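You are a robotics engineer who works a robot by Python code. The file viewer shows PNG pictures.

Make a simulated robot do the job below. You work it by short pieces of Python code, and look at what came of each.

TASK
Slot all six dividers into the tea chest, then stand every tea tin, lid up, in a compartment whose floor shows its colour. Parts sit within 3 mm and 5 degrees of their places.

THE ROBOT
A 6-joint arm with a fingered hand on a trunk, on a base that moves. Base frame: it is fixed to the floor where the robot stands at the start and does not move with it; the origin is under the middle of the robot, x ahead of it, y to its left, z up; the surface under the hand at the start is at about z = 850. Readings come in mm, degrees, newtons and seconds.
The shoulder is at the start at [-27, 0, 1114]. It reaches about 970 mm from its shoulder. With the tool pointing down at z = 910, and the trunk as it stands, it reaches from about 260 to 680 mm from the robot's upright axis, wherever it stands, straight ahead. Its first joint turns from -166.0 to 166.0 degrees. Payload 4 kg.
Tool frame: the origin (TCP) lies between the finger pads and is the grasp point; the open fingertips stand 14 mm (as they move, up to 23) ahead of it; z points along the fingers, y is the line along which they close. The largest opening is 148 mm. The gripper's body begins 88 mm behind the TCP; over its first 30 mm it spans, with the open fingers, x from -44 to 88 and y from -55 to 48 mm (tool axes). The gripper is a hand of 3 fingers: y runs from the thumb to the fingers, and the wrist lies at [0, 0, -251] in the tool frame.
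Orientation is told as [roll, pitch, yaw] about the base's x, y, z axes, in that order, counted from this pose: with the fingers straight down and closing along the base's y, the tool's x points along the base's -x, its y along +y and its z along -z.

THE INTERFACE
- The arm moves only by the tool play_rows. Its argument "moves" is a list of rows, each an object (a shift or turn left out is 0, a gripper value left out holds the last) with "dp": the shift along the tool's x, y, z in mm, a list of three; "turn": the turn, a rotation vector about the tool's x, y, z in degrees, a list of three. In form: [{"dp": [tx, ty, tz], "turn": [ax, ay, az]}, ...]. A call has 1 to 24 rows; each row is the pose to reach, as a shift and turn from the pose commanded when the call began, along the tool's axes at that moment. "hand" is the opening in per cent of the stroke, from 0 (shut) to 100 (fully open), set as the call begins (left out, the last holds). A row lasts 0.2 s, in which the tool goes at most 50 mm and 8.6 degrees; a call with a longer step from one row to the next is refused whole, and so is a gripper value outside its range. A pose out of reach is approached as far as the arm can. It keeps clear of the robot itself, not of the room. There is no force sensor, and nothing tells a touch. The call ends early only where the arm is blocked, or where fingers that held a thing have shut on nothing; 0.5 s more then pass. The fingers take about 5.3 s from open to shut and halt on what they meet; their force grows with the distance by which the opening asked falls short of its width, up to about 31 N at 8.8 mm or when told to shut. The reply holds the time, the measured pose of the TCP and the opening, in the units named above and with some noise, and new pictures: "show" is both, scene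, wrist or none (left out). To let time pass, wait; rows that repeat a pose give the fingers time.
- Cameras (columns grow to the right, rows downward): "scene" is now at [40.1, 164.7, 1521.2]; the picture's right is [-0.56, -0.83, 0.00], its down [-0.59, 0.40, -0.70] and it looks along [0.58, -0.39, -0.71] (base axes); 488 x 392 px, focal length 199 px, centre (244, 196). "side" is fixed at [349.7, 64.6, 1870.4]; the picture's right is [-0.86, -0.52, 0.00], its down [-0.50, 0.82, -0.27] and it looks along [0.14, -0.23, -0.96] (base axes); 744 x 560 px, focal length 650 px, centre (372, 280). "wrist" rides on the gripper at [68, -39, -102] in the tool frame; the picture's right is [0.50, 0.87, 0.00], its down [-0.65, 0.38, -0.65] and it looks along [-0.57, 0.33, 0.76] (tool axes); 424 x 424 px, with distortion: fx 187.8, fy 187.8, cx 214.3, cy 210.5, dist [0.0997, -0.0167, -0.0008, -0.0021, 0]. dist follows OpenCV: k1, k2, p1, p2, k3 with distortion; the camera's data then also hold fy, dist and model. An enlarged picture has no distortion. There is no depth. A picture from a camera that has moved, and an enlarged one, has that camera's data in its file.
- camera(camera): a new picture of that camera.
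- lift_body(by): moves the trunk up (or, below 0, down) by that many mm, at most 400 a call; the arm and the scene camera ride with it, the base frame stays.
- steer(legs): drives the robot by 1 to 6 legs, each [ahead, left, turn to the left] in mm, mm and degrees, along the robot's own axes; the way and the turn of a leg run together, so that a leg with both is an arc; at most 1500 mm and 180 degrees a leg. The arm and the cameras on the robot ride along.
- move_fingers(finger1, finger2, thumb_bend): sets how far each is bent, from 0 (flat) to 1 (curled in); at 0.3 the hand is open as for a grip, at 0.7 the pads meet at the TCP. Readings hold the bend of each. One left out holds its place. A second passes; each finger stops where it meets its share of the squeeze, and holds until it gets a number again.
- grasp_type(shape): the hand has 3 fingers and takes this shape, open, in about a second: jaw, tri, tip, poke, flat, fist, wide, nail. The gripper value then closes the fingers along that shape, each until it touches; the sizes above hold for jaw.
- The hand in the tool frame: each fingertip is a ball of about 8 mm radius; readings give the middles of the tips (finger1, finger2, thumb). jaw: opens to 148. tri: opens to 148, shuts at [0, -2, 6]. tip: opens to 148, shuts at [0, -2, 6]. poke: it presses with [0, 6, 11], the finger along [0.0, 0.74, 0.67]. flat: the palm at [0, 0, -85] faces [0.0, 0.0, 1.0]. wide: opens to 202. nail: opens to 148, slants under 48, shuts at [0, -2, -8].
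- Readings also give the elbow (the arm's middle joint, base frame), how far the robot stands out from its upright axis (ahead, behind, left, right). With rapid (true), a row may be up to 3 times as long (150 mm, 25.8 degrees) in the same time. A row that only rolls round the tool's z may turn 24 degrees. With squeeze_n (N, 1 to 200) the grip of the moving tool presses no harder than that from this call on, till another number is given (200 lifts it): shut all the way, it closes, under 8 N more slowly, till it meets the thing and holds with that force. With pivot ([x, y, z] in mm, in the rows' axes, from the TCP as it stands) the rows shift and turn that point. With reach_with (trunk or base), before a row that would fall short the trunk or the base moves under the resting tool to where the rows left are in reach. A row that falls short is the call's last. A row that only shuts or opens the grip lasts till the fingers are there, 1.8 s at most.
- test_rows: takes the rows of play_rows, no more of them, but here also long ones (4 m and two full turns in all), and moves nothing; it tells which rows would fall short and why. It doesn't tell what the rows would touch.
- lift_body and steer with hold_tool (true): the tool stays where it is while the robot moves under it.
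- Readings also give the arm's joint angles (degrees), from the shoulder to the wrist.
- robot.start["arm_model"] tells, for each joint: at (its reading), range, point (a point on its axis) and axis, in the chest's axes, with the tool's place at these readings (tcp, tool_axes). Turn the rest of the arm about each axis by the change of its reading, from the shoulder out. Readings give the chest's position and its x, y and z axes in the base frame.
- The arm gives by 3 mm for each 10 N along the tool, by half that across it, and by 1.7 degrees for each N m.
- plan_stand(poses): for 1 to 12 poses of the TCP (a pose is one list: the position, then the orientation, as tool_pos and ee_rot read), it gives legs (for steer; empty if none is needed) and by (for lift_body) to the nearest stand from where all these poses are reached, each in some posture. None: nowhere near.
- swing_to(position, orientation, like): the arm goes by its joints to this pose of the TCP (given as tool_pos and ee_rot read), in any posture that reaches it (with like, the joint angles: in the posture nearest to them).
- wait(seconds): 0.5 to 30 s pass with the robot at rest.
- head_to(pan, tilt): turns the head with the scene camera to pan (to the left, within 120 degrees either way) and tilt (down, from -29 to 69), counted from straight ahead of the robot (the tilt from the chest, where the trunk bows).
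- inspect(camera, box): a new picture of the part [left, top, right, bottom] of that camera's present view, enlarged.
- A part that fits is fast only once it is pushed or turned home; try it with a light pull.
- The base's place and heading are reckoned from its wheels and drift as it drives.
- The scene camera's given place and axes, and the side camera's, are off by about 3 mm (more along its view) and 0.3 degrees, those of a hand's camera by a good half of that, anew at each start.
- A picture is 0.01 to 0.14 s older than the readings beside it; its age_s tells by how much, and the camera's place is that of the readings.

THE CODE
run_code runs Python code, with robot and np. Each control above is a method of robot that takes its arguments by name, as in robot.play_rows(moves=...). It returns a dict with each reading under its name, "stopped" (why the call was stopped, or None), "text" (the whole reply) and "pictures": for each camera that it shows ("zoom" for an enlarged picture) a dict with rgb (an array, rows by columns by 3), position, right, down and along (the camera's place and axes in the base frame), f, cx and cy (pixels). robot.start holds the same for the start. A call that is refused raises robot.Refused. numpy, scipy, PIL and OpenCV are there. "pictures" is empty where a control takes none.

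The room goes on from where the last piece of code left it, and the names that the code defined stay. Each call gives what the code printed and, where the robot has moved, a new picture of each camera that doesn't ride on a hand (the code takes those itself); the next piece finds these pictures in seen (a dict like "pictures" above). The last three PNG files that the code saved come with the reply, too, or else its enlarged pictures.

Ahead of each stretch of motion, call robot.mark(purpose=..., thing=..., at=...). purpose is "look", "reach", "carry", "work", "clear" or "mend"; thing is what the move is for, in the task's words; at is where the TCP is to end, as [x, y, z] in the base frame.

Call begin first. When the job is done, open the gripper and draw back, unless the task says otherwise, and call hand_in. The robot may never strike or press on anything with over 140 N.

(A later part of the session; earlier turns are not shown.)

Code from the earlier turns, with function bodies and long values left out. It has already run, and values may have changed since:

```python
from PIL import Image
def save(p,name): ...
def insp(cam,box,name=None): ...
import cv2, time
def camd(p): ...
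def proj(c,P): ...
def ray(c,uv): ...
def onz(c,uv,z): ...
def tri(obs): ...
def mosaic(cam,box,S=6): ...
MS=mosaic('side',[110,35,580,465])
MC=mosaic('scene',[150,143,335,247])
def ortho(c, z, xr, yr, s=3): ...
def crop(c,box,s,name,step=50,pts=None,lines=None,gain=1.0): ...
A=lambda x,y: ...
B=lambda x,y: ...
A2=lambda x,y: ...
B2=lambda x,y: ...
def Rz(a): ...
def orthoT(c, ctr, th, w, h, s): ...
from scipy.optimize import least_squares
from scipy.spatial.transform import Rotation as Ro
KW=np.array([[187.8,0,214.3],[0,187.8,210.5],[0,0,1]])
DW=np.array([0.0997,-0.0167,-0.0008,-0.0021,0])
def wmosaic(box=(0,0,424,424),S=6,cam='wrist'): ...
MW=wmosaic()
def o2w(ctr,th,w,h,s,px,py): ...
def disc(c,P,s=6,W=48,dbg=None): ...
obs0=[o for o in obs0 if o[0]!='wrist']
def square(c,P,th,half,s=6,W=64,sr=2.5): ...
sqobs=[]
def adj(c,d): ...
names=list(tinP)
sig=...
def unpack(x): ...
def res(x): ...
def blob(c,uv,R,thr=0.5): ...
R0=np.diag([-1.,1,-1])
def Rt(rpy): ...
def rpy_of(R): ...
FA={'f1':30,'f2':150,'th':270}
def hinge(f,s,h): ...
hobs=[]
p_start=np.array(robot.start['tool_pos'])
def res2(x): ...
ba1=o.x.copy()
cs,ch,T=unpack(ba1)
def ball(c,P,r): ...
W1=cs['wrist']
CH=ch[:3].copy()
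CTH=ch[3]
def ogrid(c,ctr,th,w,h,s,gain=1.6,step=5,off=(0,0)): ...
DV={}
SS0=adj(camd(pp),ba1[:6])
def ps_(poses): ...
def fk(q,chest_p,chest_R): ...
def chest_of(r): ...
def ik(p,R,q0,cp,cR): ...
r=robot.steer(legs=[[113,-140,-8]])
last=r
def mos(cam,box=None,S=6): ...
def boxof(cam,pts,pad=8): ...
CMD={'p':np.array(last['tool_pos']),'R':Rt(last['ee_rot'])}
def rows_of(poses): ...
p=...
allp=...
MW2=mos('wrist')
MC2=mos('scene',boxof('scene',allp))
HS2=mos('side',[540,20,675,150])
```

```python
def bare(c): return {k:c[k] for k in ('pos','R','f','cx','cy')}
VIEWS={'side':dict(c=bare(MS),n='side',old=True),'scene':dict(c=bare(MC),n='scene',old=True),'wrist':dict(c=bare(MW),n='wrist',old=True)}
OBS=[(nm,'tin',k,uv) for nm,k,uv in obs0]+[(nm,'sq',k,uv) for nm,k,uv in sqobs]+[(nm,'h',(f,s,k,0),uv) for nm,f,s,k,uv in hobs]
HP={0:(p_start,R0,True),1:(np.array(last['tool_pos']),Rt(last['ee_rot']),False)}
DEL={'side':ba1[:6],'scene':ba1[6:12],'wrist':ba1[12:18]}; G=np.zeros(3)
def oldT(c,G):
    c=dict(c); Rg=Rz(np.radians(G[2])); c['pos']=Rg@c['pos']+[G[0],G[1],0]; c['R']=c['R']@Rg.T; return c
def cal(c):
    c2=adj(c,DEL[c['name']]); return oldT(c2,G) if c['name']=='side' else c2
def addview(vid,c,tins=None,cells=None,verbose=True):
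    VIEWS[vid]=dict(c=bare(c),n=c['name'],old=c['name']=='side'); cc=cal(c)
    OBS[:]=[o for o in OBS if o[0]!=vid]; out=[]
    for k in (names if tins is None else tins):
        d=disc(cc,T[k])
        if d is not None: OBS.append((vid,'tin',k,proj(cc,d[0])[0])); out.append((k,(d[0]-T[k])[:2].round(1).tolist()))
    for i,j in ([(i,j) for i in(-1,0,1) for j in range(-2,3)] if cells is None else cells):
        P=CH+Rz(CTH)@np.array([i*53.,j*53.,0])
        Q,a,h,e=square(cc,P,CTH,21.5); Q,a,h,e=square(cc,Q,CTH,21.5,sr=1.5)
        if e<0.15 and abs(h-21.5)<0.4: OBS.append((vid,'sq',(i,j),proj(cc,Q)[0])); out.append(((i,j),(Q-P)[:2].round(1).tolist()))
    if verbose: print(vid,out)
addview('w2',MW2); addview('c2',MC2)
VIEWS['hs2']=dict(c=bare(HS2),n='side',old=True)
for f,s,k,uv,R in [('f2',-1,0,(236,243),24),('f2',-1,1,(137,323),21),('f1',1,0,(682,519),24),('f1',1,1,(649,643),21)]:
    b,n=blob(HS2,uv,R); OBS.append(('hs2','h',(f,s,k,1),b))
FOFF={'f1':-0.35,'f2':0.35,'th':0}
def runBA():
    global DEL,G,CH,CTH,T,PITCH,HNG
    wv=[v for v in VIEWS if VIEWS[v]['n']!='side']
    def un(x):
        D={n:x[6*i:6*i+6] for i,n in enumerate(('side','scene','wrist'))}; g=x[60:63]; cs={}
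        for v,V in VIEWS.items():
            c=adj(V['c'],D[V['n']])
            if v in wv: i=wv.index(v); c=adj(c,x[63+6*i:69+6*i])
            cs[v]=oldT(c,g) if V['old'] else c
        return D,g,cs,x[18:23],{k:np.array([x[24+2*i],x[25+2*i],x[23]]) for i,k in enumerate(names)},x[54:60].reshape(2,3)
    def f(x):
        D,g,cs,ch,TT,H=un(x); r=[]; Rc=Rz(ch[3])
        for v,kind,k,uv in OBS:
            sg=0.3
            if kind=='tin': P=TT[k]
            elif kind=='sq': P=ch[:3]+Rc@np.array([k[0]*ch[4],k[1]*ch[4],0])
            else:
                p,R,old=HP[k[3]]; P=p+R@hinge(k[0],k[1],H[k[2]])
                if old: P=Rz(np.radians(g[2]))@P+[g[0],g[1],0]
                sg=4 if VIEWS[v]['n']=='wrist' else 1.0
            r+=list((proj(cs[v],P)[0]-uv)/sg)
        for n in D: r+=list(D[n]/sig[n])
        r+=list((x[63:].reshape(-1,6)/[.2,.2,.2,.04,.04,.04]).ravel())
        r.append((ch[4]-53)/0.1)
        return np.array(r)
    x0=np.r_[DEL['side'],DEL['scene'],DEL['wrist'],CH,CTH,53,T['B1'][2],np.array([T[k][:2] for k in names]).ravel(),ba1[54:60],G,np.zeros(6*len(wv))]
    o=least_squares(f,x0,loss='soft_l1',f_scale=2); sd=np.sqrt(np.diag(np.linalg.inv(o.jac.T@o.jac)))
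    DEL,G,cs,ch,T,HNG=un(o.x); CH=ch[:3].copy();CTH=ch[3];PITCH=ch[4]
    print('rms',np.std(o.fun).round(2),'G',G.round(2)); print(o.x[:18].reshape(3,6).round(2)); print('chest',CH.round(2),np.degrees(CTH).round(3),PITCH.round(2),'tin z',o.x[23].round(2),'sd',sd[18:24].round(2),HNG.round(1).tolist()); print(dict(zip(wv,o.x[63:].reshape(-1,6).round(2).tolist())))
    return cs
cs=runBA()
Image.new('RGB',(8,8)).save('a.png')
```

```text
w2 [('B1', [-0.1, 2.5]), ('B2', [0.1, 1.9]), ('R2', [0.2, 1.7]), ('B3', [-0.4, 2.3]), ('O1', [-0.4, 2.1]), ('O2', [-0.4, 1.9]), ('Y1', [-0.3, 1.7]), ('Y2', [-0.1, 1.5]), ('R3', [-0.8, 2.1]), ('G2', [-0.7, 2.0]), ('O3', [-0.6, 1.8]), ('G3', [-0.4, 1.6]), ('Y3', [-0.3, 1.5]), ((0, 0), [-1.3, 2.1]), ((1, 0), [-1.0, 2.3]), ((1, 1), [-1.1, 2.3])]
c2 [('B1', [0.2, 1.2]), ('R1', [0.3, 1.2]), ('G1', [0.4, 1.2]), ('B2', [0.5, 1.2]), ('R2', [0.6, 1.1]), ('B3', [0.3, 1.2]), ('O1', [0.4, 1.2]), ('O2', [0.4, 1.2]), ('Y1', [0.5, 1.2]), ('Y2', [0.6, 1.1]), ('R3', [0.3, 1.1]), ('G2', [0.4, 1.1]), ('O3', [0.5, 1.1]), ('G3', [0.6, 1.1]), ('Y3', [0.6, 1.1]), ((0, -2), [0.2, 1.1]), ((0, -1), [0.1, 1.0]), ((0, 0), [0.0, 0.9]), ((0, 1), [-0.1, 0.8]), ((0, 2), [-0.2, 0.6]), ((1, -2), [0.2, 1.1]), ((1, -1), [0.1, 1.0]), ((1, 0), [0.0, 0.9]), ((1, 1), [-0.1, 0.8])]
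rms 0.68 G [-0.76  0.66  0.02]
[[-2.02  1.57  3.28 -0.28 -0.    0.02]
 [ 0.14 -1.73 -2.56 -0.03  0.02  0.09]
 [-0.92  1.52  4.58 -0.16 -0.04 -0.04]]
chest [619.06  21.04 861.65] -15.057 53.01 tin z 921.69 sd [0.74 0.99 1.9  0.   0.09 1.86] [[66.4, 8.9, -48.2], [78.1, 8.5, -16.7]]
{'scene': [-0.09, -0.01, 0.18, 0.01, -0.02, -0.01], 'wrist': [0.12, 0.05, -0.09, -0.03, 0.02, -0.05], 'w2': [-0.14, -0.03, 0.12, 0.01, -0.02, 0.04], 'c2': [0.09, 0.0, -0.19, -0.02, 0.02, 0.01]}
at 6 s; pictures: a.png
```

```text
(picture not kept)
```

```python
DIM=dict(ht=2.0,H=40.0,ch=1.3,hn=2.35,eL=133.7,eS=80.7)
def div_model(long,D=None):
    D=D or DIM; ht,H,c,hn=D['ht'],D['H'],D['ch'],D['hn']; e=D['eL'] if long else D['eS']
    ns=[-79.5,-26.5,26.5,79.5] if long else [-26.5,26.5]
    br=[-e]+[v for n in ns for v in (n-hn,n+hn)]+[e]; segs=[];boxes=[]
    spans=list(zip(br[::2],br[1::2]))
    for a,b in (spans if long else [(-e,e)]):
        for x in(-ht,ht): segs.append([(x,a+c,0),(x,b-c,0)])
        segs+= [[(-ht,a+c,0),(ht,a+c,0)],[(-ht,b-c,0),(ht,b-c,0)]]
    for a,b in ([(-e,e)] if long else spans):
        for x in(-ht,ht): segs.append([(x,a+c,-H),(x,b-c,-H)])
    for x in(-ht,ht):
        for y in(-e,e): segs.append([(x,y,-c),(x,y,-H+c)])
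        for y in br[1:-1]: segs.append([(x,y,-c),(x,y,-H/2)] if long else [(x,y,-H/2),(x,y,-H+c)])
    for a,b in spans: boxes.append([(-ht,a,-H),(ht,b,0)])
    boxes.append([(-ht,-e,-H),(ht,e,-H/2)] if long else [(-ht,-e,-H/2),(ht,e,0)])
    return np.array(segs,float),np.array(boxes,float)
CD=dict(H=40.0,ix=77.3,iy=130.3,g=4.0,w=7.6,m=3.6,sq=21.5)
def chest_model(D=None):
    D=D or CD; H,ix,iy,g,w,m,q=[D[k] for k in ('H','ix','iy','g','w','m','sq')]; segs=[];boxes=[]
    for i in(-1,0,1):
        for j in range(-2,3):
            x,y=i*53,j*53
            segs+=[[(x-q,y-q,0),(x-q,y+q,0)],[(x+q,y-q,0),(x+q,y+q,0)],[(x-q,y-q,0),(x+q,y-q,0)],[(x-q,y+q,0),(x+q,y+q,0)]]
    by=[-iy]+[v for n in(-79.5,-26.5,26.5,79.5) for v in(n-m,n+m)]+[iy]; bx=[-ix]+[v for n in(-26.5,26.5) for v in(n-m,n+m)]+[ix]
    for s in(-1,1):
        for a,b in zip(by[::2],by[1::2]): segs.append([(s*ix,a,H),(s*ix,b,H)])
        for a,b in zip(bx[::2],bx[1::2]): segs.append([(a,s*iy,H),(b,s*iy,H)])
        for y in by[1:-1]: segs.append([(s*ix,y,H),(s*(ix+g),y,H)])
        for x in bx[1:-1]: segs.append([(x,s*iy,H),(x,s*(iy+g),H)])
    X=ix+g+w;Y=iy+g+w
    boxes=[[(ix,-Y,-7),(X,Y,H)],[(-X,-Y,-7),(-ix,Y,H)],[(-X,iy,-7),(X,Y,H)],[(-X,-Y,-7),(X,-iy,H)]]
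    return np.array(segs,float),np.array(boxes,float)
def mk(model,p,R): return dict(segs=model[0],boxes=model[1],p=np.array(p,float),R=np.array(R,float))
def samples(segs,sp=2.5):
    P=[];D=[];I=[];Fr=[]
    for i,(a,b) in enumerate(segs):
        L=np.linalg.norm(b-a); n=max(3,int(L/sp)); m=min(1.2,L*0.3)/L
        for t in np.linspace(m,1-m,n): P.append(a+t*(b-a));D.append((b-a)/L);I.append(i);Fr.append(t)
    return np.array(P),np.array(D),np.array(I),np.array(Fr)
def occl(cpos,P,objs,grow,caps=()):
    hid=np.zeros(len(P),bool)
    for o,gr in zip(objs,grow):
        c=(cpos-o['p'])@o['R']; Q=(P-o['p'])@o['R']; d=c-Q; d[np.abs(d)<1e-9]=1e-9
        for lo,hi in o['boxes']:
            t1=(lo-gr-Q)/d;t2=(hi+gr-Q)/d
            tn=np.minimum(t1,t2).max(1);tf=np.maximum(t1,t2).min(1)
            hid|=(tn<tf)&(tf>0)&(tn<1)
    d=P-cpos; L=np.linalg.norm(d,axis=1); u=d/L[:,None]
    for ctr,rad in caps:
        t=np.clip(u@(ctr-cpos),0,L); hid|=np.linalg.norm(cpos+u*t[:,None]-ctr,axis=1)<rad
    return hid
def prep(c):
    if 'g' not in c: c['g']=cv2.GaussianBlur(c['rgb'].astype(np.float32),(0,0),0.8)
    return c['g']
def find_edges(c,P,D,sr,thr=3.0):
    g=prep(c); uv=proj(c,P); t=proj(c,P+D*0.5)-uv; tl=np.linalg.norm(t,axis=1); t/=tl[:,None]+1e-9; n=np.stack([-t[:,1],t[:,0]],1)
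    dep=(P-c['pos'])@c['R'][2]; ppm=c['f']/np.maximum(dep,1)
    srp=np.clip(sr*ppm,2.0,60); Rm=int(np.ceil(srp.max()))+3 if len(P) else 3; ss=np.arange(-Rm,Rm+0.01,0.5)
    pr=0
    for k in(-1.5,0,1.5):
        xy=uv[:,None,:]+n[:,None,:]*ss[None,:,None]+t[:,None,:]*k-0.5
        pr=pr+cv2.remap(g,xy[:,:,0].astype(np.float32),xy[:,:,1].astype(np.float32),cv2.INTER_LINEAR)/3
    gr=np.linalg.norm(pr[:,2:]-pr[:,:-2],axis=2); s1=ss[1:-1]
    pk=np.zeros_like(gr,bool); pk[:,1:-1]=(gr[:,1:-1]>=gr[:,:-2])&(gr[:,1:-1]>gr[:,2:])
    sc=gr*pk*(np.abs(s1)[None]<=srp[:,None])*np.exp(-0.7*(s1[None]/srp[:,None])**2)
    k=np.clip(sc.argmax(1),1,gr.shape[1]-2); ii=np.arange(len(P)); a,b,d=gr[ii,k-1],gr[ii,k],gr[ii,k+1]
    off=s1[k]+0.5*0.5*(a-d)/(a-2*b+d-1e-9)
    H,W=g.shape[:2]; ok=(sc.max(1)>0)&(b>thr)&(dep>20)&(uv[:,0]>8)&(uv[:,1]>8)&(uv[:,0]<W-8)&(uv[:,1]<H-8)&(pr.sum(2).min(1)>0.5)&(tl>0.1*ppm)
    return uv+n*off[:,None],n,ok,ppm
def wpose(o,x,free):
    d=np.zeros(6); d[free]=x
    return o['p']+o['R']@d[:3],o['R']@Ro.from_rotvec(np.radians(d[3:])).as_matrix()
def matches(o,c,sr,others=(),sp=2.5):
    Pl,Dl,I,Fr=samples(o['segs'],sp); P=Pl@o['R'].T+o['p']; D=Dl@o['R'].T
    v=~occl(c['pos'],P,[o]+list(others),[-0.05]+[0.7]*len(others),c.get('caps',()))
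    v&=(P-c['pos'])@c['R'][2]>20
    if v.sum()==0: return None
    e,n,ok,ppm=find_edges(c,P[v],D[v],sr)
    if ok.sum()==0: return None
    return dict(Pl=Pl[v][ok],e=e[ok],n=n[ok],ppm=ppm[ok],I=I[v][ok],Fr=Fr[v][ok],nv=int(v.sum()))
def fit(o,cams,free=(0,1,2,3,4,5),srs=(2,1,0.6),others=(),verbose=True,sp=2.5):
    o=dict(o); free=list(free)
    for sr in srs:
        M=[(c,matches(o,c,sr,others,sp)) for c in cams]; M=[(c,m) for c,m in M if m]
        def f(x):
            p,R=wpose(o,x,free); return np.concatenate([((proj(c,m['Pl']@R.T+p)-m['e'])*m['n']).sum(1)/np.hypot(0.35,0.07*m['ppm']) for c,m in M]+[x*0.3])
        s=least_squares(f,np.zeros(len(free)),loss='soft_l1'); s=least_squares(f,s.x,loss='cauchy')
        o['p'],o['R']=wpose(o,s.x,free)
    info=[]
    for c,m in M:
        r=((proj(c,m['Pl']@o['R'].T+o['p'])-m['e'])*m['n']).sum(1)/m['ppm']; info.append('%s %d/%d %.2f'%(c.get('name'),len(r),m['nv'],np.median(np.abs(r))))
    o['info']=info
    if verbose: print(o['p'].round(2),Ro.from_matrix(o['R']).as_euler('xyz',degrees=True).round(2),info)
    return o
def fitdims(objs_fns,cams,D,keys,others=(),sr=0.6):
    M=[]
    for o,fn in objs_fns:
        for c in cams:
            m=matches(o,c,sr,[q for q in others if q is not o])
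            if m: M.append((o,fn,c,m))
    def f(x):
        D2=dict(D,**dict(zip(keys,x))); r=[]
        for o,fn,c,m in M:
            s=fn(D2)[0]; Pl=s[m['I'],0]+m['Fr'][:,None]*(s[m['I'],1]-s[m['I'],0]); r.append(((proj(c,Pl@o['R'].T+o['p'])-m['e'])*m['n']).sum(1)/0.4)
        return np.concatenate(r)
    s=least_squares(f,[D[k] for k in keys],loss='cauchy'); return dict(zip(keys,[round(float(v),2) for v in s.x]))
def overlay(c,objs,box=None,s=1,name=None,gain=1.5,others=(),pad=30):
    PP=[]
    for o in objs:
        Pl,_,_,_=samples(o['segs'],2.0); P=Pl@o['R'].T+o['p']; ot=[q for q in list(objs)+list(others) if q is not o]
        v=~occl(c['pos'],P,[o]+ot,[-0.05]+[0]*len(ot),c.get('caps',())); v&=(P-c['pos'])@c['R'][2]>20; PP.append(P[v])
    uv=proj(c,np.vstack(PP)); H,W=c['rgb'].shape[:2]
    if box is None: box=[max(0,uv[:,0].min()-pad),max(0,uv[:,1].min()-pad),min(W,uv[:,0].max()+pad),min(H,uv[:,1].max()+pad)]
    box=[int(v) for v in box]
    if s>10: s=s/max(box[2]-box[0],box[3]-box[1])
    im=crop(c,box,s,None,0,gain=gain)
    for u in uv: cv2.circle(im,(int(((u[0]-box[0])*s-0.5)*16),int(((u[1]-box[1])*s-0.5)*16)),10,(0,255,255),-1,cv2.LINE_AA,4)
    if name: Image.fromarray(im).save(name)
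    return im
MS['name']='side'; MW['name']='wrist'; MC['name']='scene'
V=[dict(MS,**cs['side']),dict(MC2,**cs['c2']),dict(MW2,**cs['w2']),dict(MW,**cs['wrist'])]
OB={k:mk(div_model(k[0]=='L'),DV[k]['c']+[-0.6,0.7,-0.3],Rz(DV[k]['th'])) for k in DV}
for it in range(2):
    for k in DV: OB[k]=fit(OB[k],V,others=[OB[j] for j in OB if j!=k],srs=(1.5,1,0.6),verbose=it==1)
    d=fitdims([(OB[k],(lambda D,k=k:div_model(k[0]=='L',D))) for k in DV],V,DIM,['ht','H','ch','hn','eL','eS'],others=list(OB.values())); print(d); DIM.update(d)
    for k in DV: OB[k]['segs'],OB[k]['boxes']=div_model(k[0]=='L')
CHO=mk(chest_model(),CH,Rz(CTH))
for it in range(2):
    CHO=fit(CHO,V,free=(0,1,2,5),srs=(1,0.6)); d=fitdims([(CHO,chest_model)],V,CD,['H','ix','iy','m','sq'],sr=0.8); print(d); CD.update(d); CHO['segs'],CHO['boxes']=chest_model()
overlay(V[1],list(OB.values()),s=1200,name='a.png'); overlay(V[0],[CHO],s=1100,name='b.png');
```

```text
{'ht': 2.07, 'H': 39.85, 'ch': 1.14, 'hn': 2.45, 'eL': 133.64, 'eS': 80.69}
[ 409.84 -302.85  899.62] [ -0.07   0.04 -15.43] ['side 391/440 0.04', 'scene 402/449 0.16', 'wrist 342/429 0.05', 'wrist 425/444 0.09']
[ 376.13 -293.58  899.72] [ -0.05  -0.18 -15.42] ['side 433/440 0.05', 'scene 432/449 0.17', 'wrist 422/429 0.05', 'wrist 425/440 0.07']
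[ 501.12 -234.72  899.53] [ -0.05   0.03 -15.44] ['side 214/261 0.02', 'scene 218/271 0.12', 'wrist 243/261 0.06', 'wrist 203/266 0.06']
[ 467.38 -225.45  899.7 ] [ -0.03  -0.18 -15.43] ['side 216/261 0.03', 'scene 252/269 0.18', 'wrist 224/261 0.07', 'wrist 251/265 0.07']
[ 453.3  -408.03  899.64] [ -0.07   0.08 -15.44] ['side 212/261 0.02', 'scene 224/271 0.12', 'wrist 239/265 0.05', 'wrist 196/256 0.06']
[ 419.55 -398.75  899.86] [ -0.03  -0.17 -15.43] ['side 218/261 0.03', 'scene 254/269 0.14', 'wrist 230/261 0.05', 'wrist 237/254 0.06']
{'ht': 2.07, 'H': 39.96, 'ch': 1.12, 'hn': 2.46, 'eL': 133.61, 'eS': 80.68}
[619.11  21.01 861.54] [  0.     0.   -15.04] ['side 1268/1275 0.06', 'scene 1203/1205 0.07', 'wrist 592/1002 0.10', 'wrist 1033/1036 0.10']
{'H': 39.9, 'ix': 77.29, 'iy': 130.29, 'm': 3.64, 'sq': 21.53}
[619.11  21.01 861.56] [  0.     0.   -15.04] ['side 1268/1275 0.05', 'scene 1203/1205 0.07', 'wrist 593/1002 0.10', 'wrist 1033/1036 0.08']
{'H': 39.87, 'ix': 77.29, 'iy': 130.29, 'm': 3.64, 'sq': 21.53}
at 6 s; pictures: a.png, b.png
```

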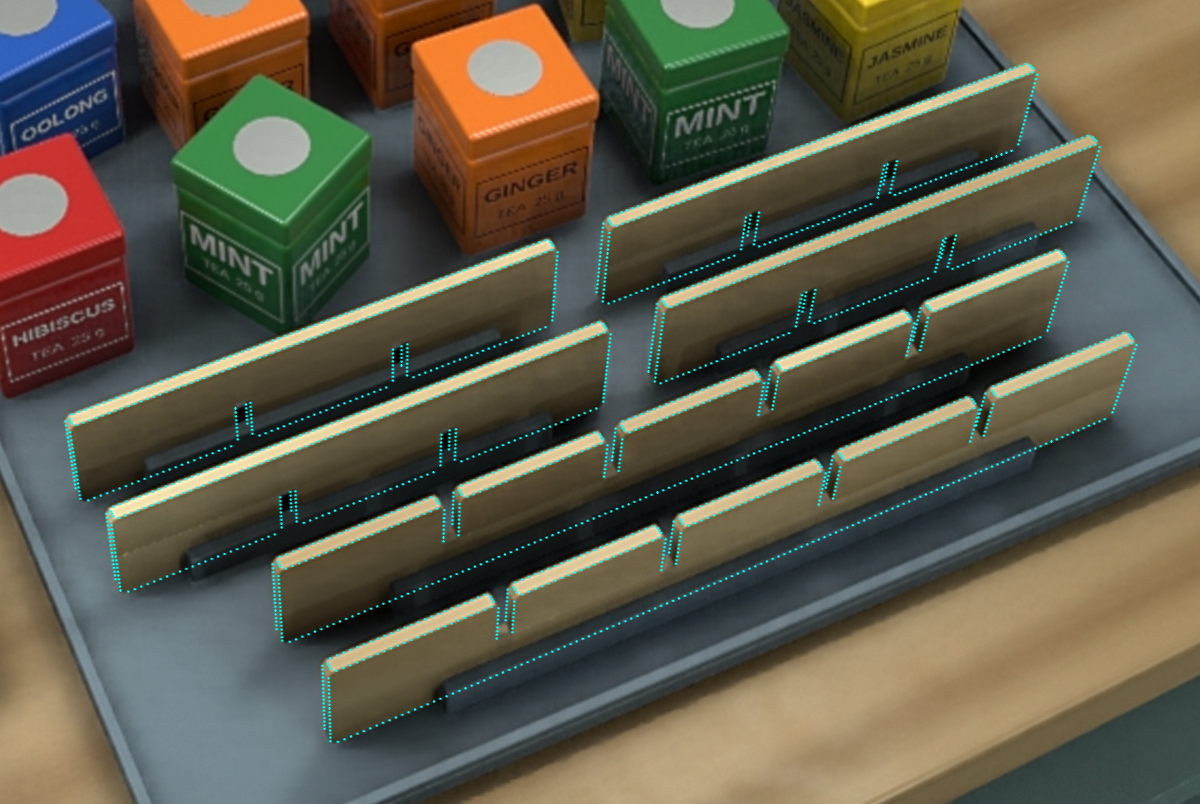

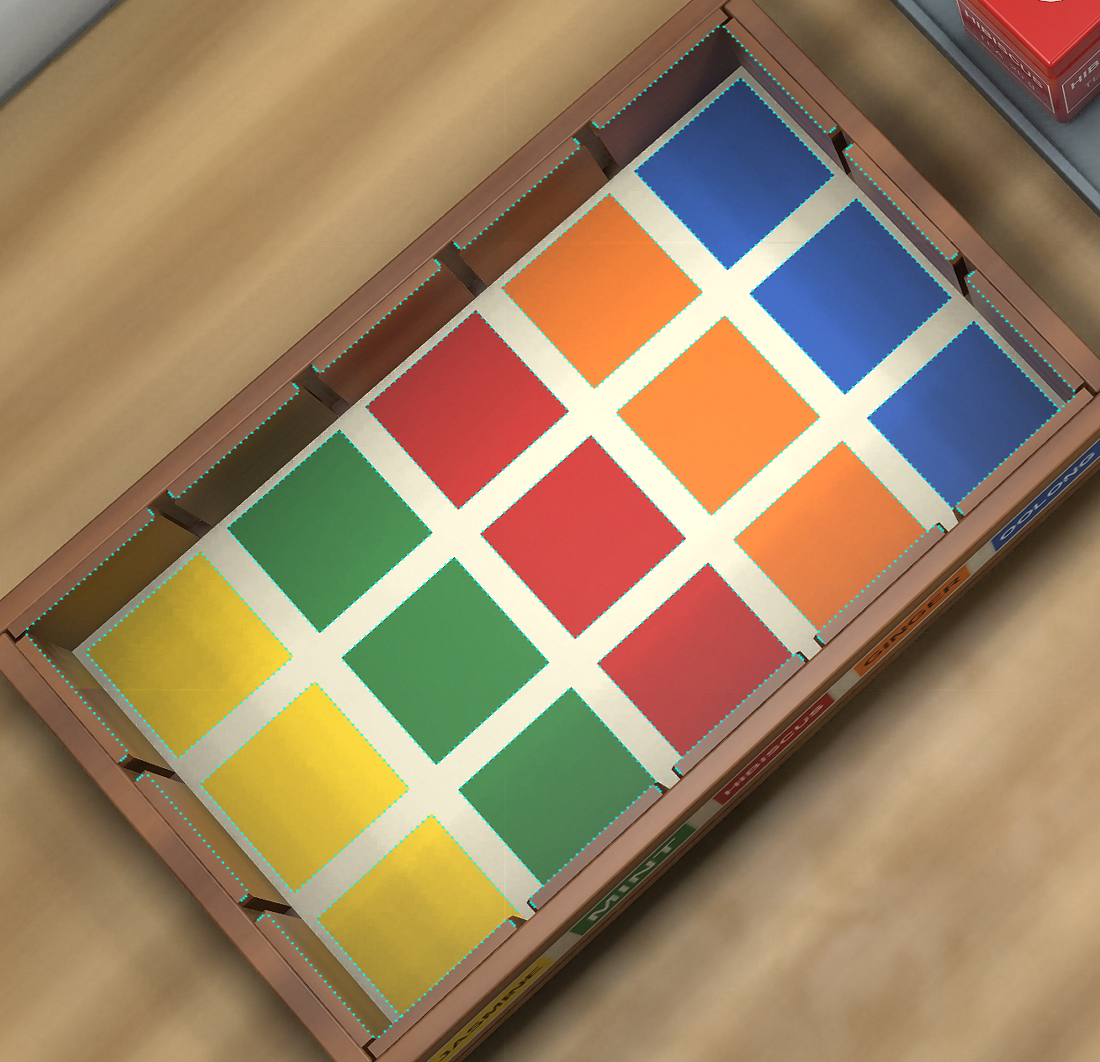

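```python
from scipy.spatial.transform import Slerp
MOUNT_R=MW['R']@R0   # camera axes in tool frame (rows)
MOUNT_P=R0.T@(MW['pos']-p_start)
def orthon(R): u,s,vt=np.linalg.svd(R); return u@vt
def campose(c):
    R=orthon(c['R'].T@MOUNT_R); return c['pos']-R@MOUNT_P,R
def path(wps,R1=None,vmax=42,amax=14,vend=None,blend=40,rot=(0,1),nmin=1,v0=None,wmax=8.0):
    pts=[CMD['p']]+[np.array(w,float) for w in wps]; Q=[pts[0]]
    bl=blend if hasattr(blend,'__len__') else [blend]*len(pts)
    for i in range(1,len(pts)-1):
        a,b,c=pts[i-1:i+2]; la=np.linalg.norm(b-a);lc=np.linalg.norm(c-b)
        bi=bl[i-1] if hasattr(bl[i-1],'__len__') else (bl[i-1],bl[i-1])
        da=min(bi[0],la*(1 if i==1 else .5));dc=min(bi[1],lc*(1 if i==len(pts)-2 else .5))
        p0=b+(a-b)/la*da;p2=b+(c-b)/lc*dc
        Q+=[(1-t)**2*p0+2*t*(1-t)*b+t*t*p2 for t in np.linspace(0,1,16)]
    Q.append(pts[-1]);Q=np.array(Q); s=np.r_[0,np.cumsum(np.linalg.norm(np.diff(Q,axis=0),axis=1)+1e-9)];L=s[-1]
    R1=CMD['R'] if R1 is None else R1; rv=Ro.from_matrix(R1@CMD['R'].T).as_rotvec(); ang=np.degrees(np.linalg.norm(rv))
    ss=np.linspace(0,L,600); ds=ss[1]
    fr=lambda x:np.clip((x/L-rot[0])/(rot[1]-rot[0]),0,1)
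    v=np.full(len(ss),float(vmax)); 
    if ang>1e-3:
        m=(ss>=rot[0]*L)&(ss<=rot[1]*L); v[m]=np.minimum(v[m],wmax/ang*(rot[1]-rot[0])*L)
    if vend: v[ss>L-vend[0]]=np.minimum(v[ss>L-vend[0]],vend[1])
    if v0: v[ss<v0[0]]=np.minimum(v[ss<v0[0]],v0[1])
    v[0]=v[-1]=min(v[0],1.0)
    for i in range(1,len(v)): v[i]=min(v[i],np.sqrt(v[i-1]**2+2*amax*ds))
    for i in range(len(v)-2,-1,-1): v[i]=min(v[i],np.sqrt(v[i+1]**2+2*amax*ds))
    t=np.r_[0,np.cumsum(ds/((v[1:]+v[:-1])/2))]; n=max(nmin,int(np.ceil(t[-1])))
    sk=np.interp(np.linspace(0,t[-1],n+1)[1:],t,ss)
    return [(np.array([np.interp(x,s,Q[:,j]) for j in range(3)]),Ro.from_rotvec(rv*fr(x)).as_matrix()@CMD['R']) for x in sk]
LOG=[]
def play(poses,quiet=False,**kw):
    global last
    for i in range(0,len(poses),24):
        ch_=poses[i:i+24]; r=robot.play_rows(moves=rows_of(ch_),**(kw if i==0 else {})); last=r; LOG.append({k:v for k,v in r.items() if k!='pictures'})
        CMD['p'],CMD['R']=np.array(ch_[-1][0],float),ch_[-1][1]
        if r['stopped']:
            print('STOPPED',r['text']); CMD['p'],CMD['R']=np.array(r['tool_pos']),Rt(r['ee_rot']); raise RuntimeError('stopped')
    if not quiet: print('t',r['t'],'n',len(poses),r['tool_pos'],r['ee_rot'],'err',(np.array(r['tool_pos'])-CMD['p']).round(1),'open',r['opening'],r['bend'],r['fingertips'],'chest',r['chest position'])
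    return r
def mark(pu,th,at): robot.mark(purpose=pu,thing=th,at=[float(v) for v in at])
def yawof(R): return np.degrees(np.arctan2(R[1,0],R[0,0]))
def div_grasp(k,depth):
    o=OB[k]; R=Rt([0,0,yawof(o['R'])-90]); return o['p']-R@np.array([0,-3.33,8-depth]),R
gp,gR=div_grasp('L2',10); print(gp)
mark('reach','long divider',gp)
play(path([gp+[0,0,110],gp+[0,0,40]],gR,nmin=20,blend=70,rot=(0,0.9)),hand=17); print(last['text'])
def shot(cam,pts=None,pad=8):
    c=mos(cam,None if pts is None else boxof(cam,pts,pad)); c2=cal(c); c2['raw']=bare(c); return c2
def handpts(): return [CMD['p']+[a*60,b*60,z] for a in(-1,1) for b in(-1,1) for z in(-50,100)]
W3=shot('wrist'); S3_=shot('side',handpts()); C3=shot('scene',handpts())
overlay(W3,list(OB.values()),box=[100,100,2450,2300],s=1200,name='a.png'); overlay(S3_,list(OB.values()),box=[0,0,*S3_['rgb'].shape[1::-1]],s=800,name='b.png'); overlay(C3,list(OB.values()),box=[0,0,*C3['rgb'].shape[1::-1]],s=800,name='c.png');
```

```text
[ 379.3384635  -294.46505723  897.72400111]
t 10.2 n 20 [380.5, -295.9, 936.5] [-0.3, -0.1, -105.7] err [ 1.2 -1.4 -1.2] open 24.1 [0.63, 0.63, 0.64] [[17.3, 9.4, 6.3], [-17.7, 9.1, 6.9], [0.0, -20.3, 6.6]] chest [20.8, -105.3, 1119.5]
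t: 10.2
tool_pos: [380.5, -295.9, 936.5]
ee_rot: [-0.3, -0.1, -105.7]
opening: 24.1
shape: jaw
bend: [0.63, 0.63, 0.64]
fingertips: [[17.3, 9.4, 6.3], [-17.7, 9.1, 6.9], [0.0, -20.3, 6.6]]
joint angles: [24.4, 11.6, 0.0, 127.7, 5.8, 33.5, -19.3]
elbow: [196.4, -171.5, 1452.9]
joints allow a turn about the tool's z of: [190.0, -150.0]
trunk travel left (down, up): [-265.0, 52.0]
robot x, y, heading: [79.6, -108.5, -5.7]
stands out: [380.0, 285.0, 361.0, 260.0]
chest position: [20.8, -105.3, 1119.5]
chest axes: [[0.9847, -0.1004, -0.1424], [0.1014, 0.9948, 0.0], [0.1417, -0.0144, 0.9898]]
head pan, tilt: [-34.0, 45.3]
at 10 s; pictures: scene, side, a.png, b.png, c.png
```

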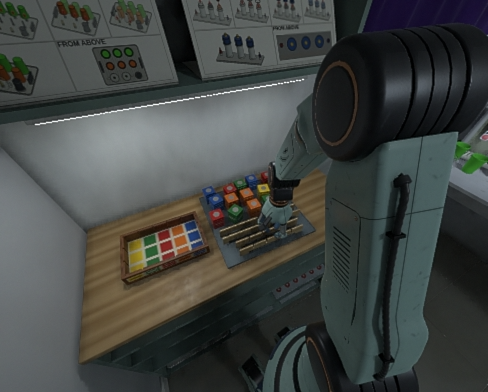

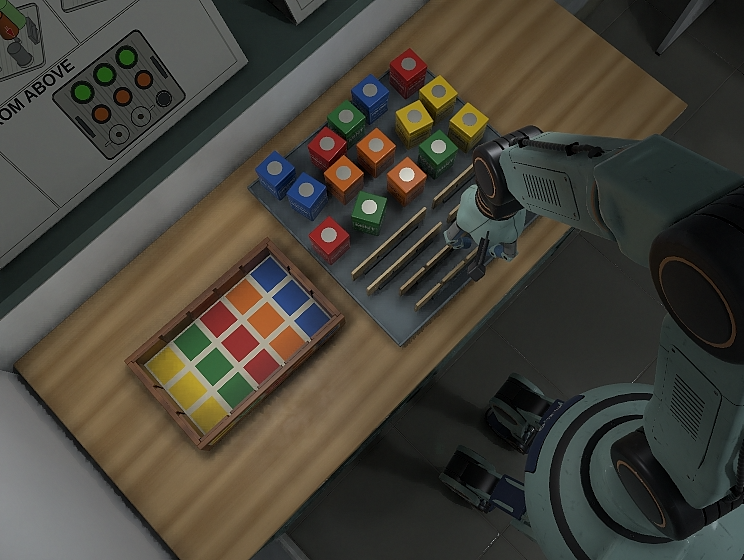

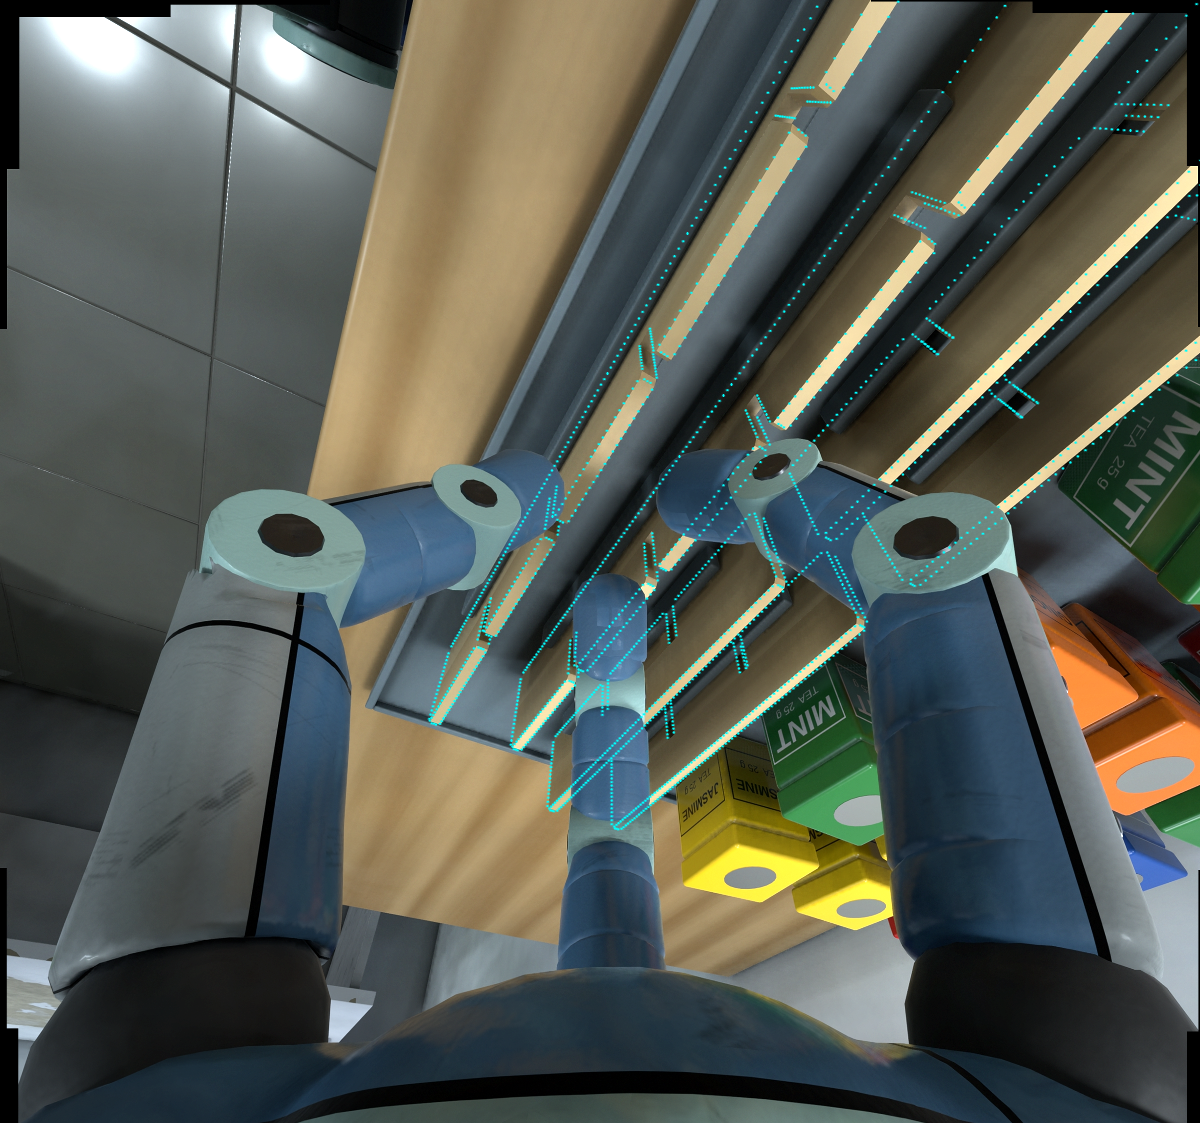

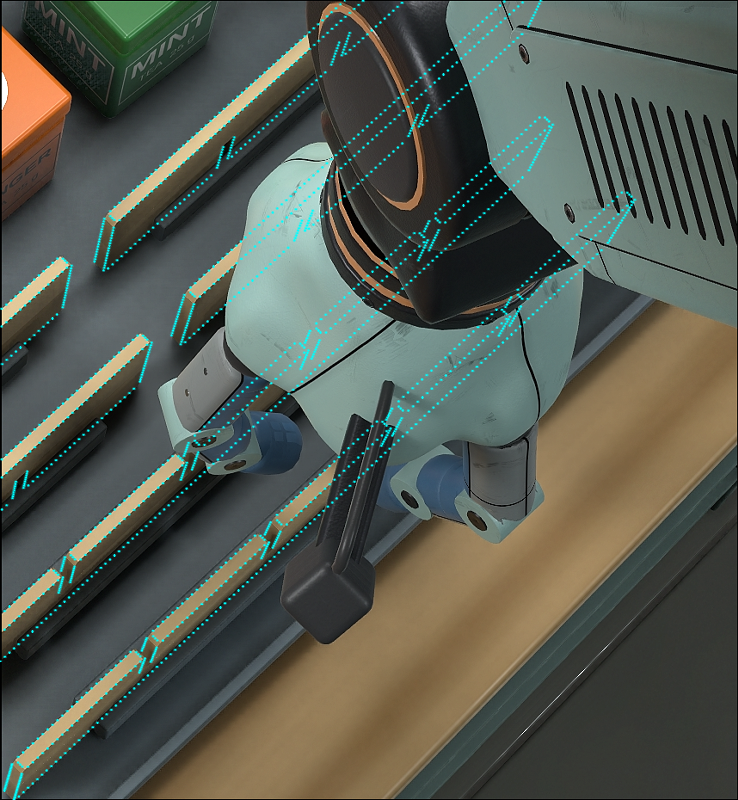

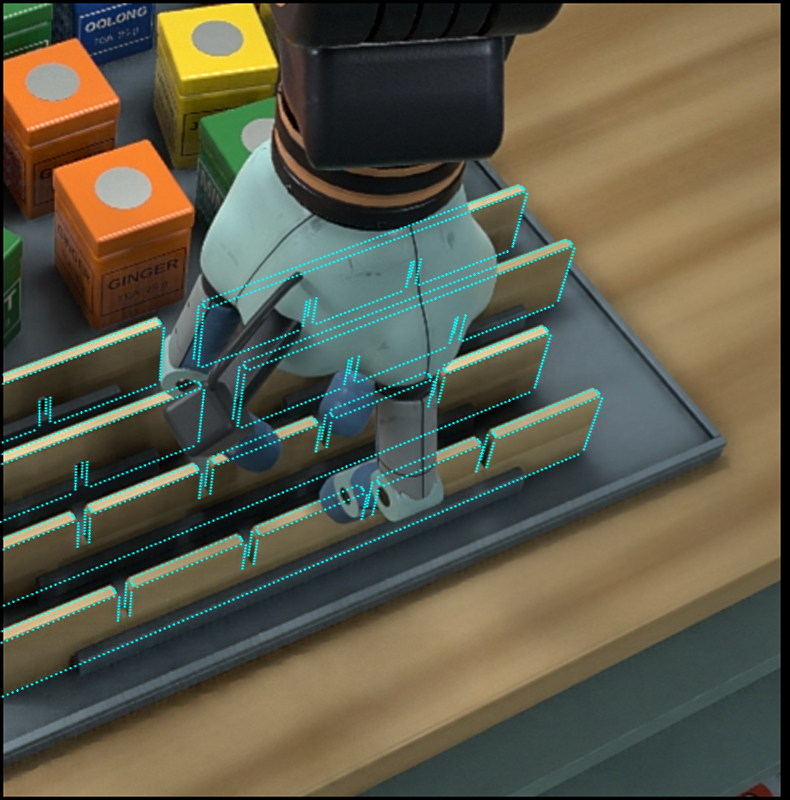

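```python
p_,R_=campose(W3['raw']); print(p_.round(2),rpy_of(R_).round(2),(p_-CMD['p']).round(2))
def hinge_from_wrist(W,f,s,k,uv,R):
    b,n=blob(W,uv,R); p,Rr=campose(W['raw']); o=Rr.T@(W['pos']-p); d=Rr.T@ray(W,b)[0]; a=np.radians(FA[f]); et=np.array([-np.sin(a),np.cos(a),0]); er=np.array([np.cos(a),np.sin(a),0])
    t=(s*HNG[k][1]-o@et)/(d@et); P=o+t*d; return np.array([P@er,P[2]]),n
sc_=2350/1200
for f,s,k,uv,R in [('th',1,0,(291,535),80),('th',1,1,(478,493),45),('f1',-1,0,(926,538),80),('f1',-1,1,(771,466),42)]:
    print(f,k,hinge_from_wrist(W3,f,s,k,(100+uv[0]*sc_,100+uv[1]*sc_),R))
def fitcam(c,objs,srs=(1.5,0.8,0.5),others=(),verbose=True):
    c=dict(c); prep(c); c0=c
    for sr in srs:
        M=[(o,matches(o,c,sr,[q for q in list(objs)+list(others) if q is not o])) for o in objs]; M=[(o,m) for o,m in M if m]
        P=np.vstack([m['Pl']@o['R'].T+o['p'] for o,m in M]); e=np.vstack([m['e'] for o,m in M]); n=np.vstack([m['n'] for o,m in M]); ppm=np.concatenate([m['ppm'] for o,m in M])
        f=lambda x:np.r_[((proj(adj(c,x),P)-e)*n).sum(1)/np.hypot(0.35,0.07*ppm),x/[1,1,1,.2,.2,.2]]
        s=least_squares(f,np.zeros(6),loss='soft_l1'); s=least_squares(f,s.x,loss='cauchy'); c=adj(c,s.x)
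    if verbose: print('fitcam',len(P),np.median(np.abs(s.fun)).round(2),'dpos',(c['pos']-c0['pos']).round(2),'drot',Ro.from_matrix(orthon(c['R'].T@c0['R'])).as_rotvec(degrees=True).round(2))
    return c
W3f=fitcam(W3,list(OB.values()))
```

```text
[ 379.81 -295.81  936.6 ] [  -0.21   -0.29 -105.59] [ 0.47 -1.34 -1.13]
th 0 (array([ 51.33033984, -41.05550581]), np.int64(8445))
th 1 (array([ 31.32188969, -13.99027067]), np.int64(2783))
f1 0 (array([ 49.73689798, -40.50306615]), np.int64(8126))
f1 1 (array([36.4643818 , -9.40245155]), np.int64(2634))
fitcam 969 0.36 dpos [-0.01  0.5   1.44] drot [ 0.13  0.07 -0.06]
at 10 s; pictures: none, as the robot has not moved
```

```python
def finger_pts(f,b):
    a0=np.array([32.8,20.4,9.8]); a1=np.array([17.7,-36.5,-28.2]) if f=='th' else np.array([16.2,-23.1,-46.8])
    a=np.radians(a0+(a1-a0)*(b-0.3)/0.335); P=[np.array([32,-101.5])]
    for L,x in zip((63.5,33.7,23.0),a): P.append(P[-1]+L*np.array([np.sin(x),np.cos(x)]))
    return np.array([hinge(f,0,[r,0,z]) for r,z in P])
def hand_caps(p,R,rd=None,grow=2.5,arm=True,wristcam=False):
    rd=rd or last; caps=[]
    for f,b,tip in zip(('f1','f2','th'),rd['bend'],rd['fingertips']):
        P=finger_pts(f,b); d=np.array(tip)-P[3]; P[3]+=d;P[2]+=0.6*d;P[1]+=0.2*d
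        for i,rad in enumerate((11,10,8.5)):
            for t in np.linspace(0,1,10 if i==0 else 6): caps.append((p+R@(P[i]+t*(P[i+1]-P[i])),rad+grow))
    if wristcam: caps.append((p+R@np.array([0,0,-135]),52)); return caps
    caps+=[(p+R@np.array([0,0,-115]),58),(p+R@np.array([0,0,-160]),48),(p+R@np.array([0,0,-205]),55),(p+R@np.array([0,0,-251]),70),(p+R@np.array([76,-44,-112]),20),(p+R@np.array([55,-32,-112]),14)]
    if arm:
        w=p+R@np.array([0,0,-251]); e=np.array(rd['elbow']); s=np.array(rd['chest position'])+[30,0,0]
        caps+=[(w+t*(e-w),55+25*t) for t in np.linspace(0,1,14)]+[(e+t*(s-e),85) for t in np.linspace(0,1,12)]
    return caps
gp,gR=div_grasp('L2',13); gp=gp-[0.4,-0.8,0.3]
play(path([gp],gR,amax=8))
play([(CMD['p'],CMD['R'])],hand=0,squeeze_n=20)
def shots(pts,which=('wrist','side','scene')):
    out={}; p,R=campose(camd(robot.camera(camera='wrist')['pictures']['wrist']))
    for n in which:
        c=shot(n,None if n=='wrist' else pts); c['caps']=hand_caps(p,R,wristcam=n=='wrist'); out[n]=c
    out['p'],out['R']=p,R
    return out
SH=shots(handpts()); print(SH['p'].round(2),rpy_of(SH['R']).round(2))
overlay(SH['wrist'],list(OB.values()),box=[400,100,2200,1800],s=1100,name='a.png'); overlay(SH['side'],list(OB.values()),box=[0,0,*SH['side']['rgb'].shape[1::-1]],s=800,name='b.png');
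```

```text
t 11.5 n 5 [379.4, -294.7, 894.9] [-0.3, -0.1, -105.7] err [ 0.5 -1.   0.5] open 24.1 [0.63, 0.63, 0.64] [[17.3, 9.4, 6.3], [-17.7, 9.1, 6.9], [0.0, -20.3, 6.6]] chest [20.9, -105.4, 1119.5]
t 13.2 n 1 [379.3, -294.6, 895.1] [-0.3, -0.1, -105.7] err [ 0.4 -0.9  0.7] open 4.8 [0.71, 0.71, 0.68] [[6.2, 5.1, 3.8], [-5.0, 5.0, 4.6], [-0.1, -8.8, 5.4]] chest [20.8, -105.4, 1119.5]
[ 379.54 -294.86  895.21] [  -0.18   -0.2  -105.56]
at 13 s; pictures: scene, side, a.png, b.png
```

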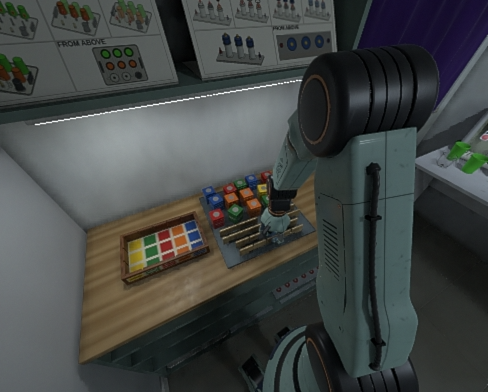

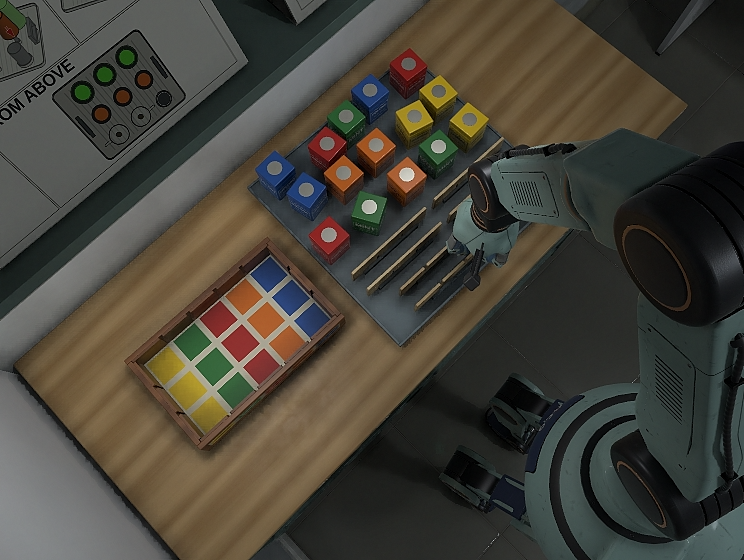

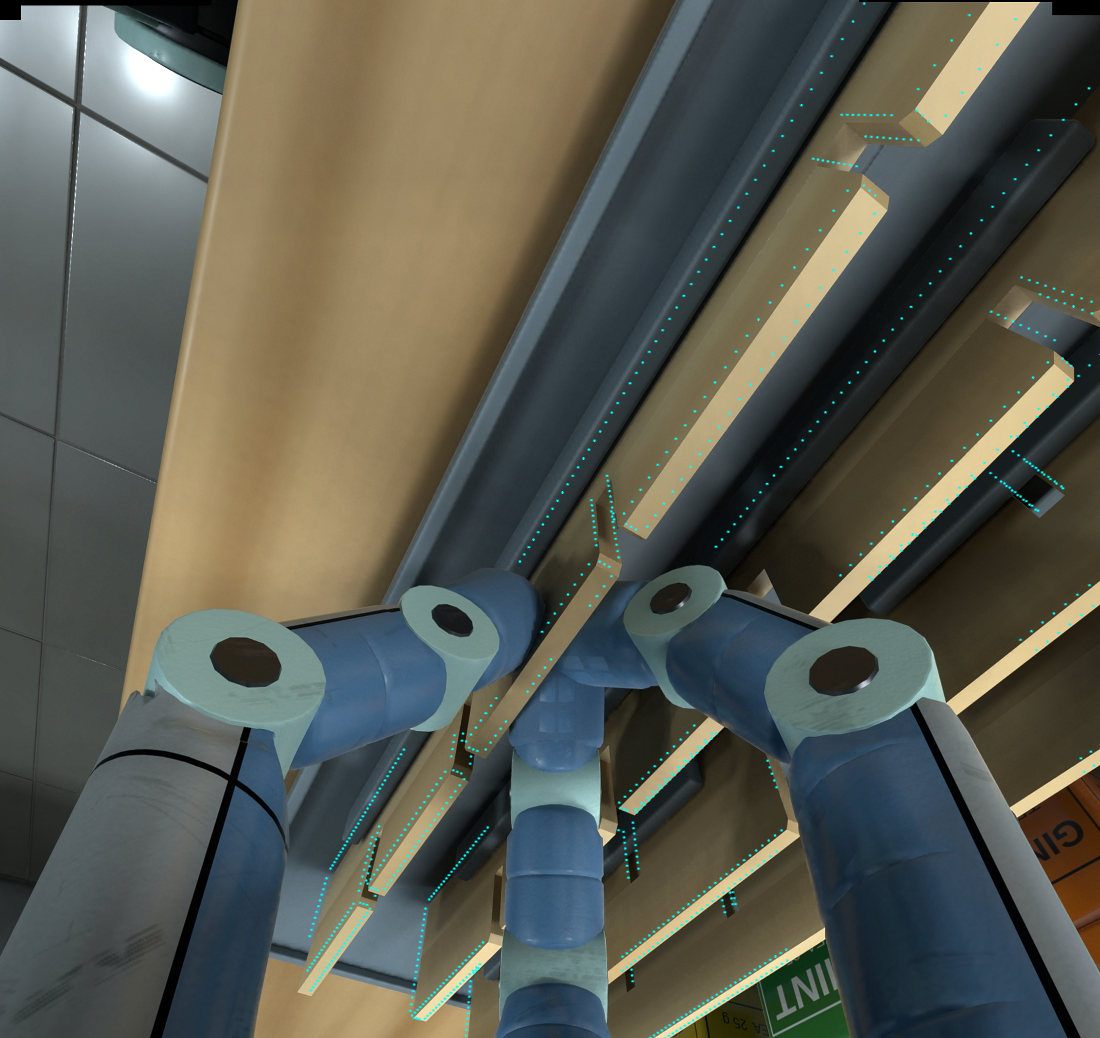

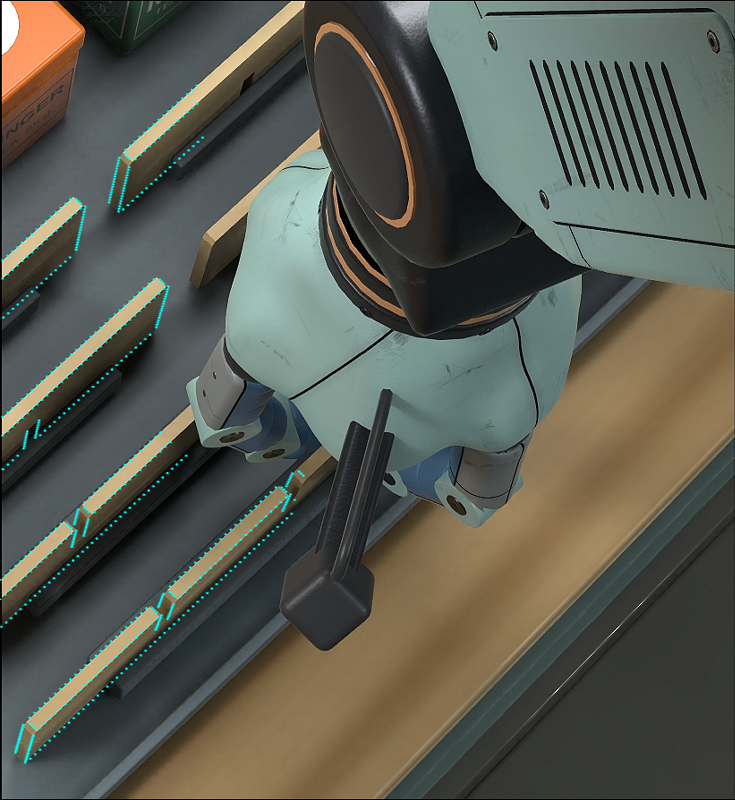

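```python
def corners(o): 
    s=o['segs'].reshape(-1,3); return s@o['R'].T+o['p']
SH.update({k:v for k,v in shots(corners(OB['L2']),('side','scene')).items()})
rest=[OB[k] for k in OB if k!='L2']
Wf=fitcam(SH['wrist'],rest,others=[OB['L2']]); Cf=fitcam(SH['scene'],rest,others=[OB['L2']])
o1=fit(OB['L2'],[Wf,SH['side'],SH['scene']],others=rest,srs=(2.5,1.5,1,0.6))
def inhand(o,p,R): return R.T@(o['p']-p),R.T@o['R']
print(inhand(o1,SH['p'],SH['R'])[0])
overlay(SH['scene'],[o1],s=1100,name='a.png'); overlay(Wf,[o1],s=1000,name='b.png');
```

```text
fitcam 381 0.4 dpos [-0.67  0.92  0.58] drot [ 0.08  0.12 -0.03]
fitcam 397 0.68 dpos [1.26 0.32 1.93] drot [-0.01  0.21  0.01]
[ 375.85 -292.9   901.18] [  0.02  -2.57 -15.42] ['wrist 283/360 0.06', 'side 181/197 0.07', 'scene 197/204 0.42']
[ 0.87577891 -4.10035044 -5.96112488]
at 13 s; pictures: a.png, b.png
```

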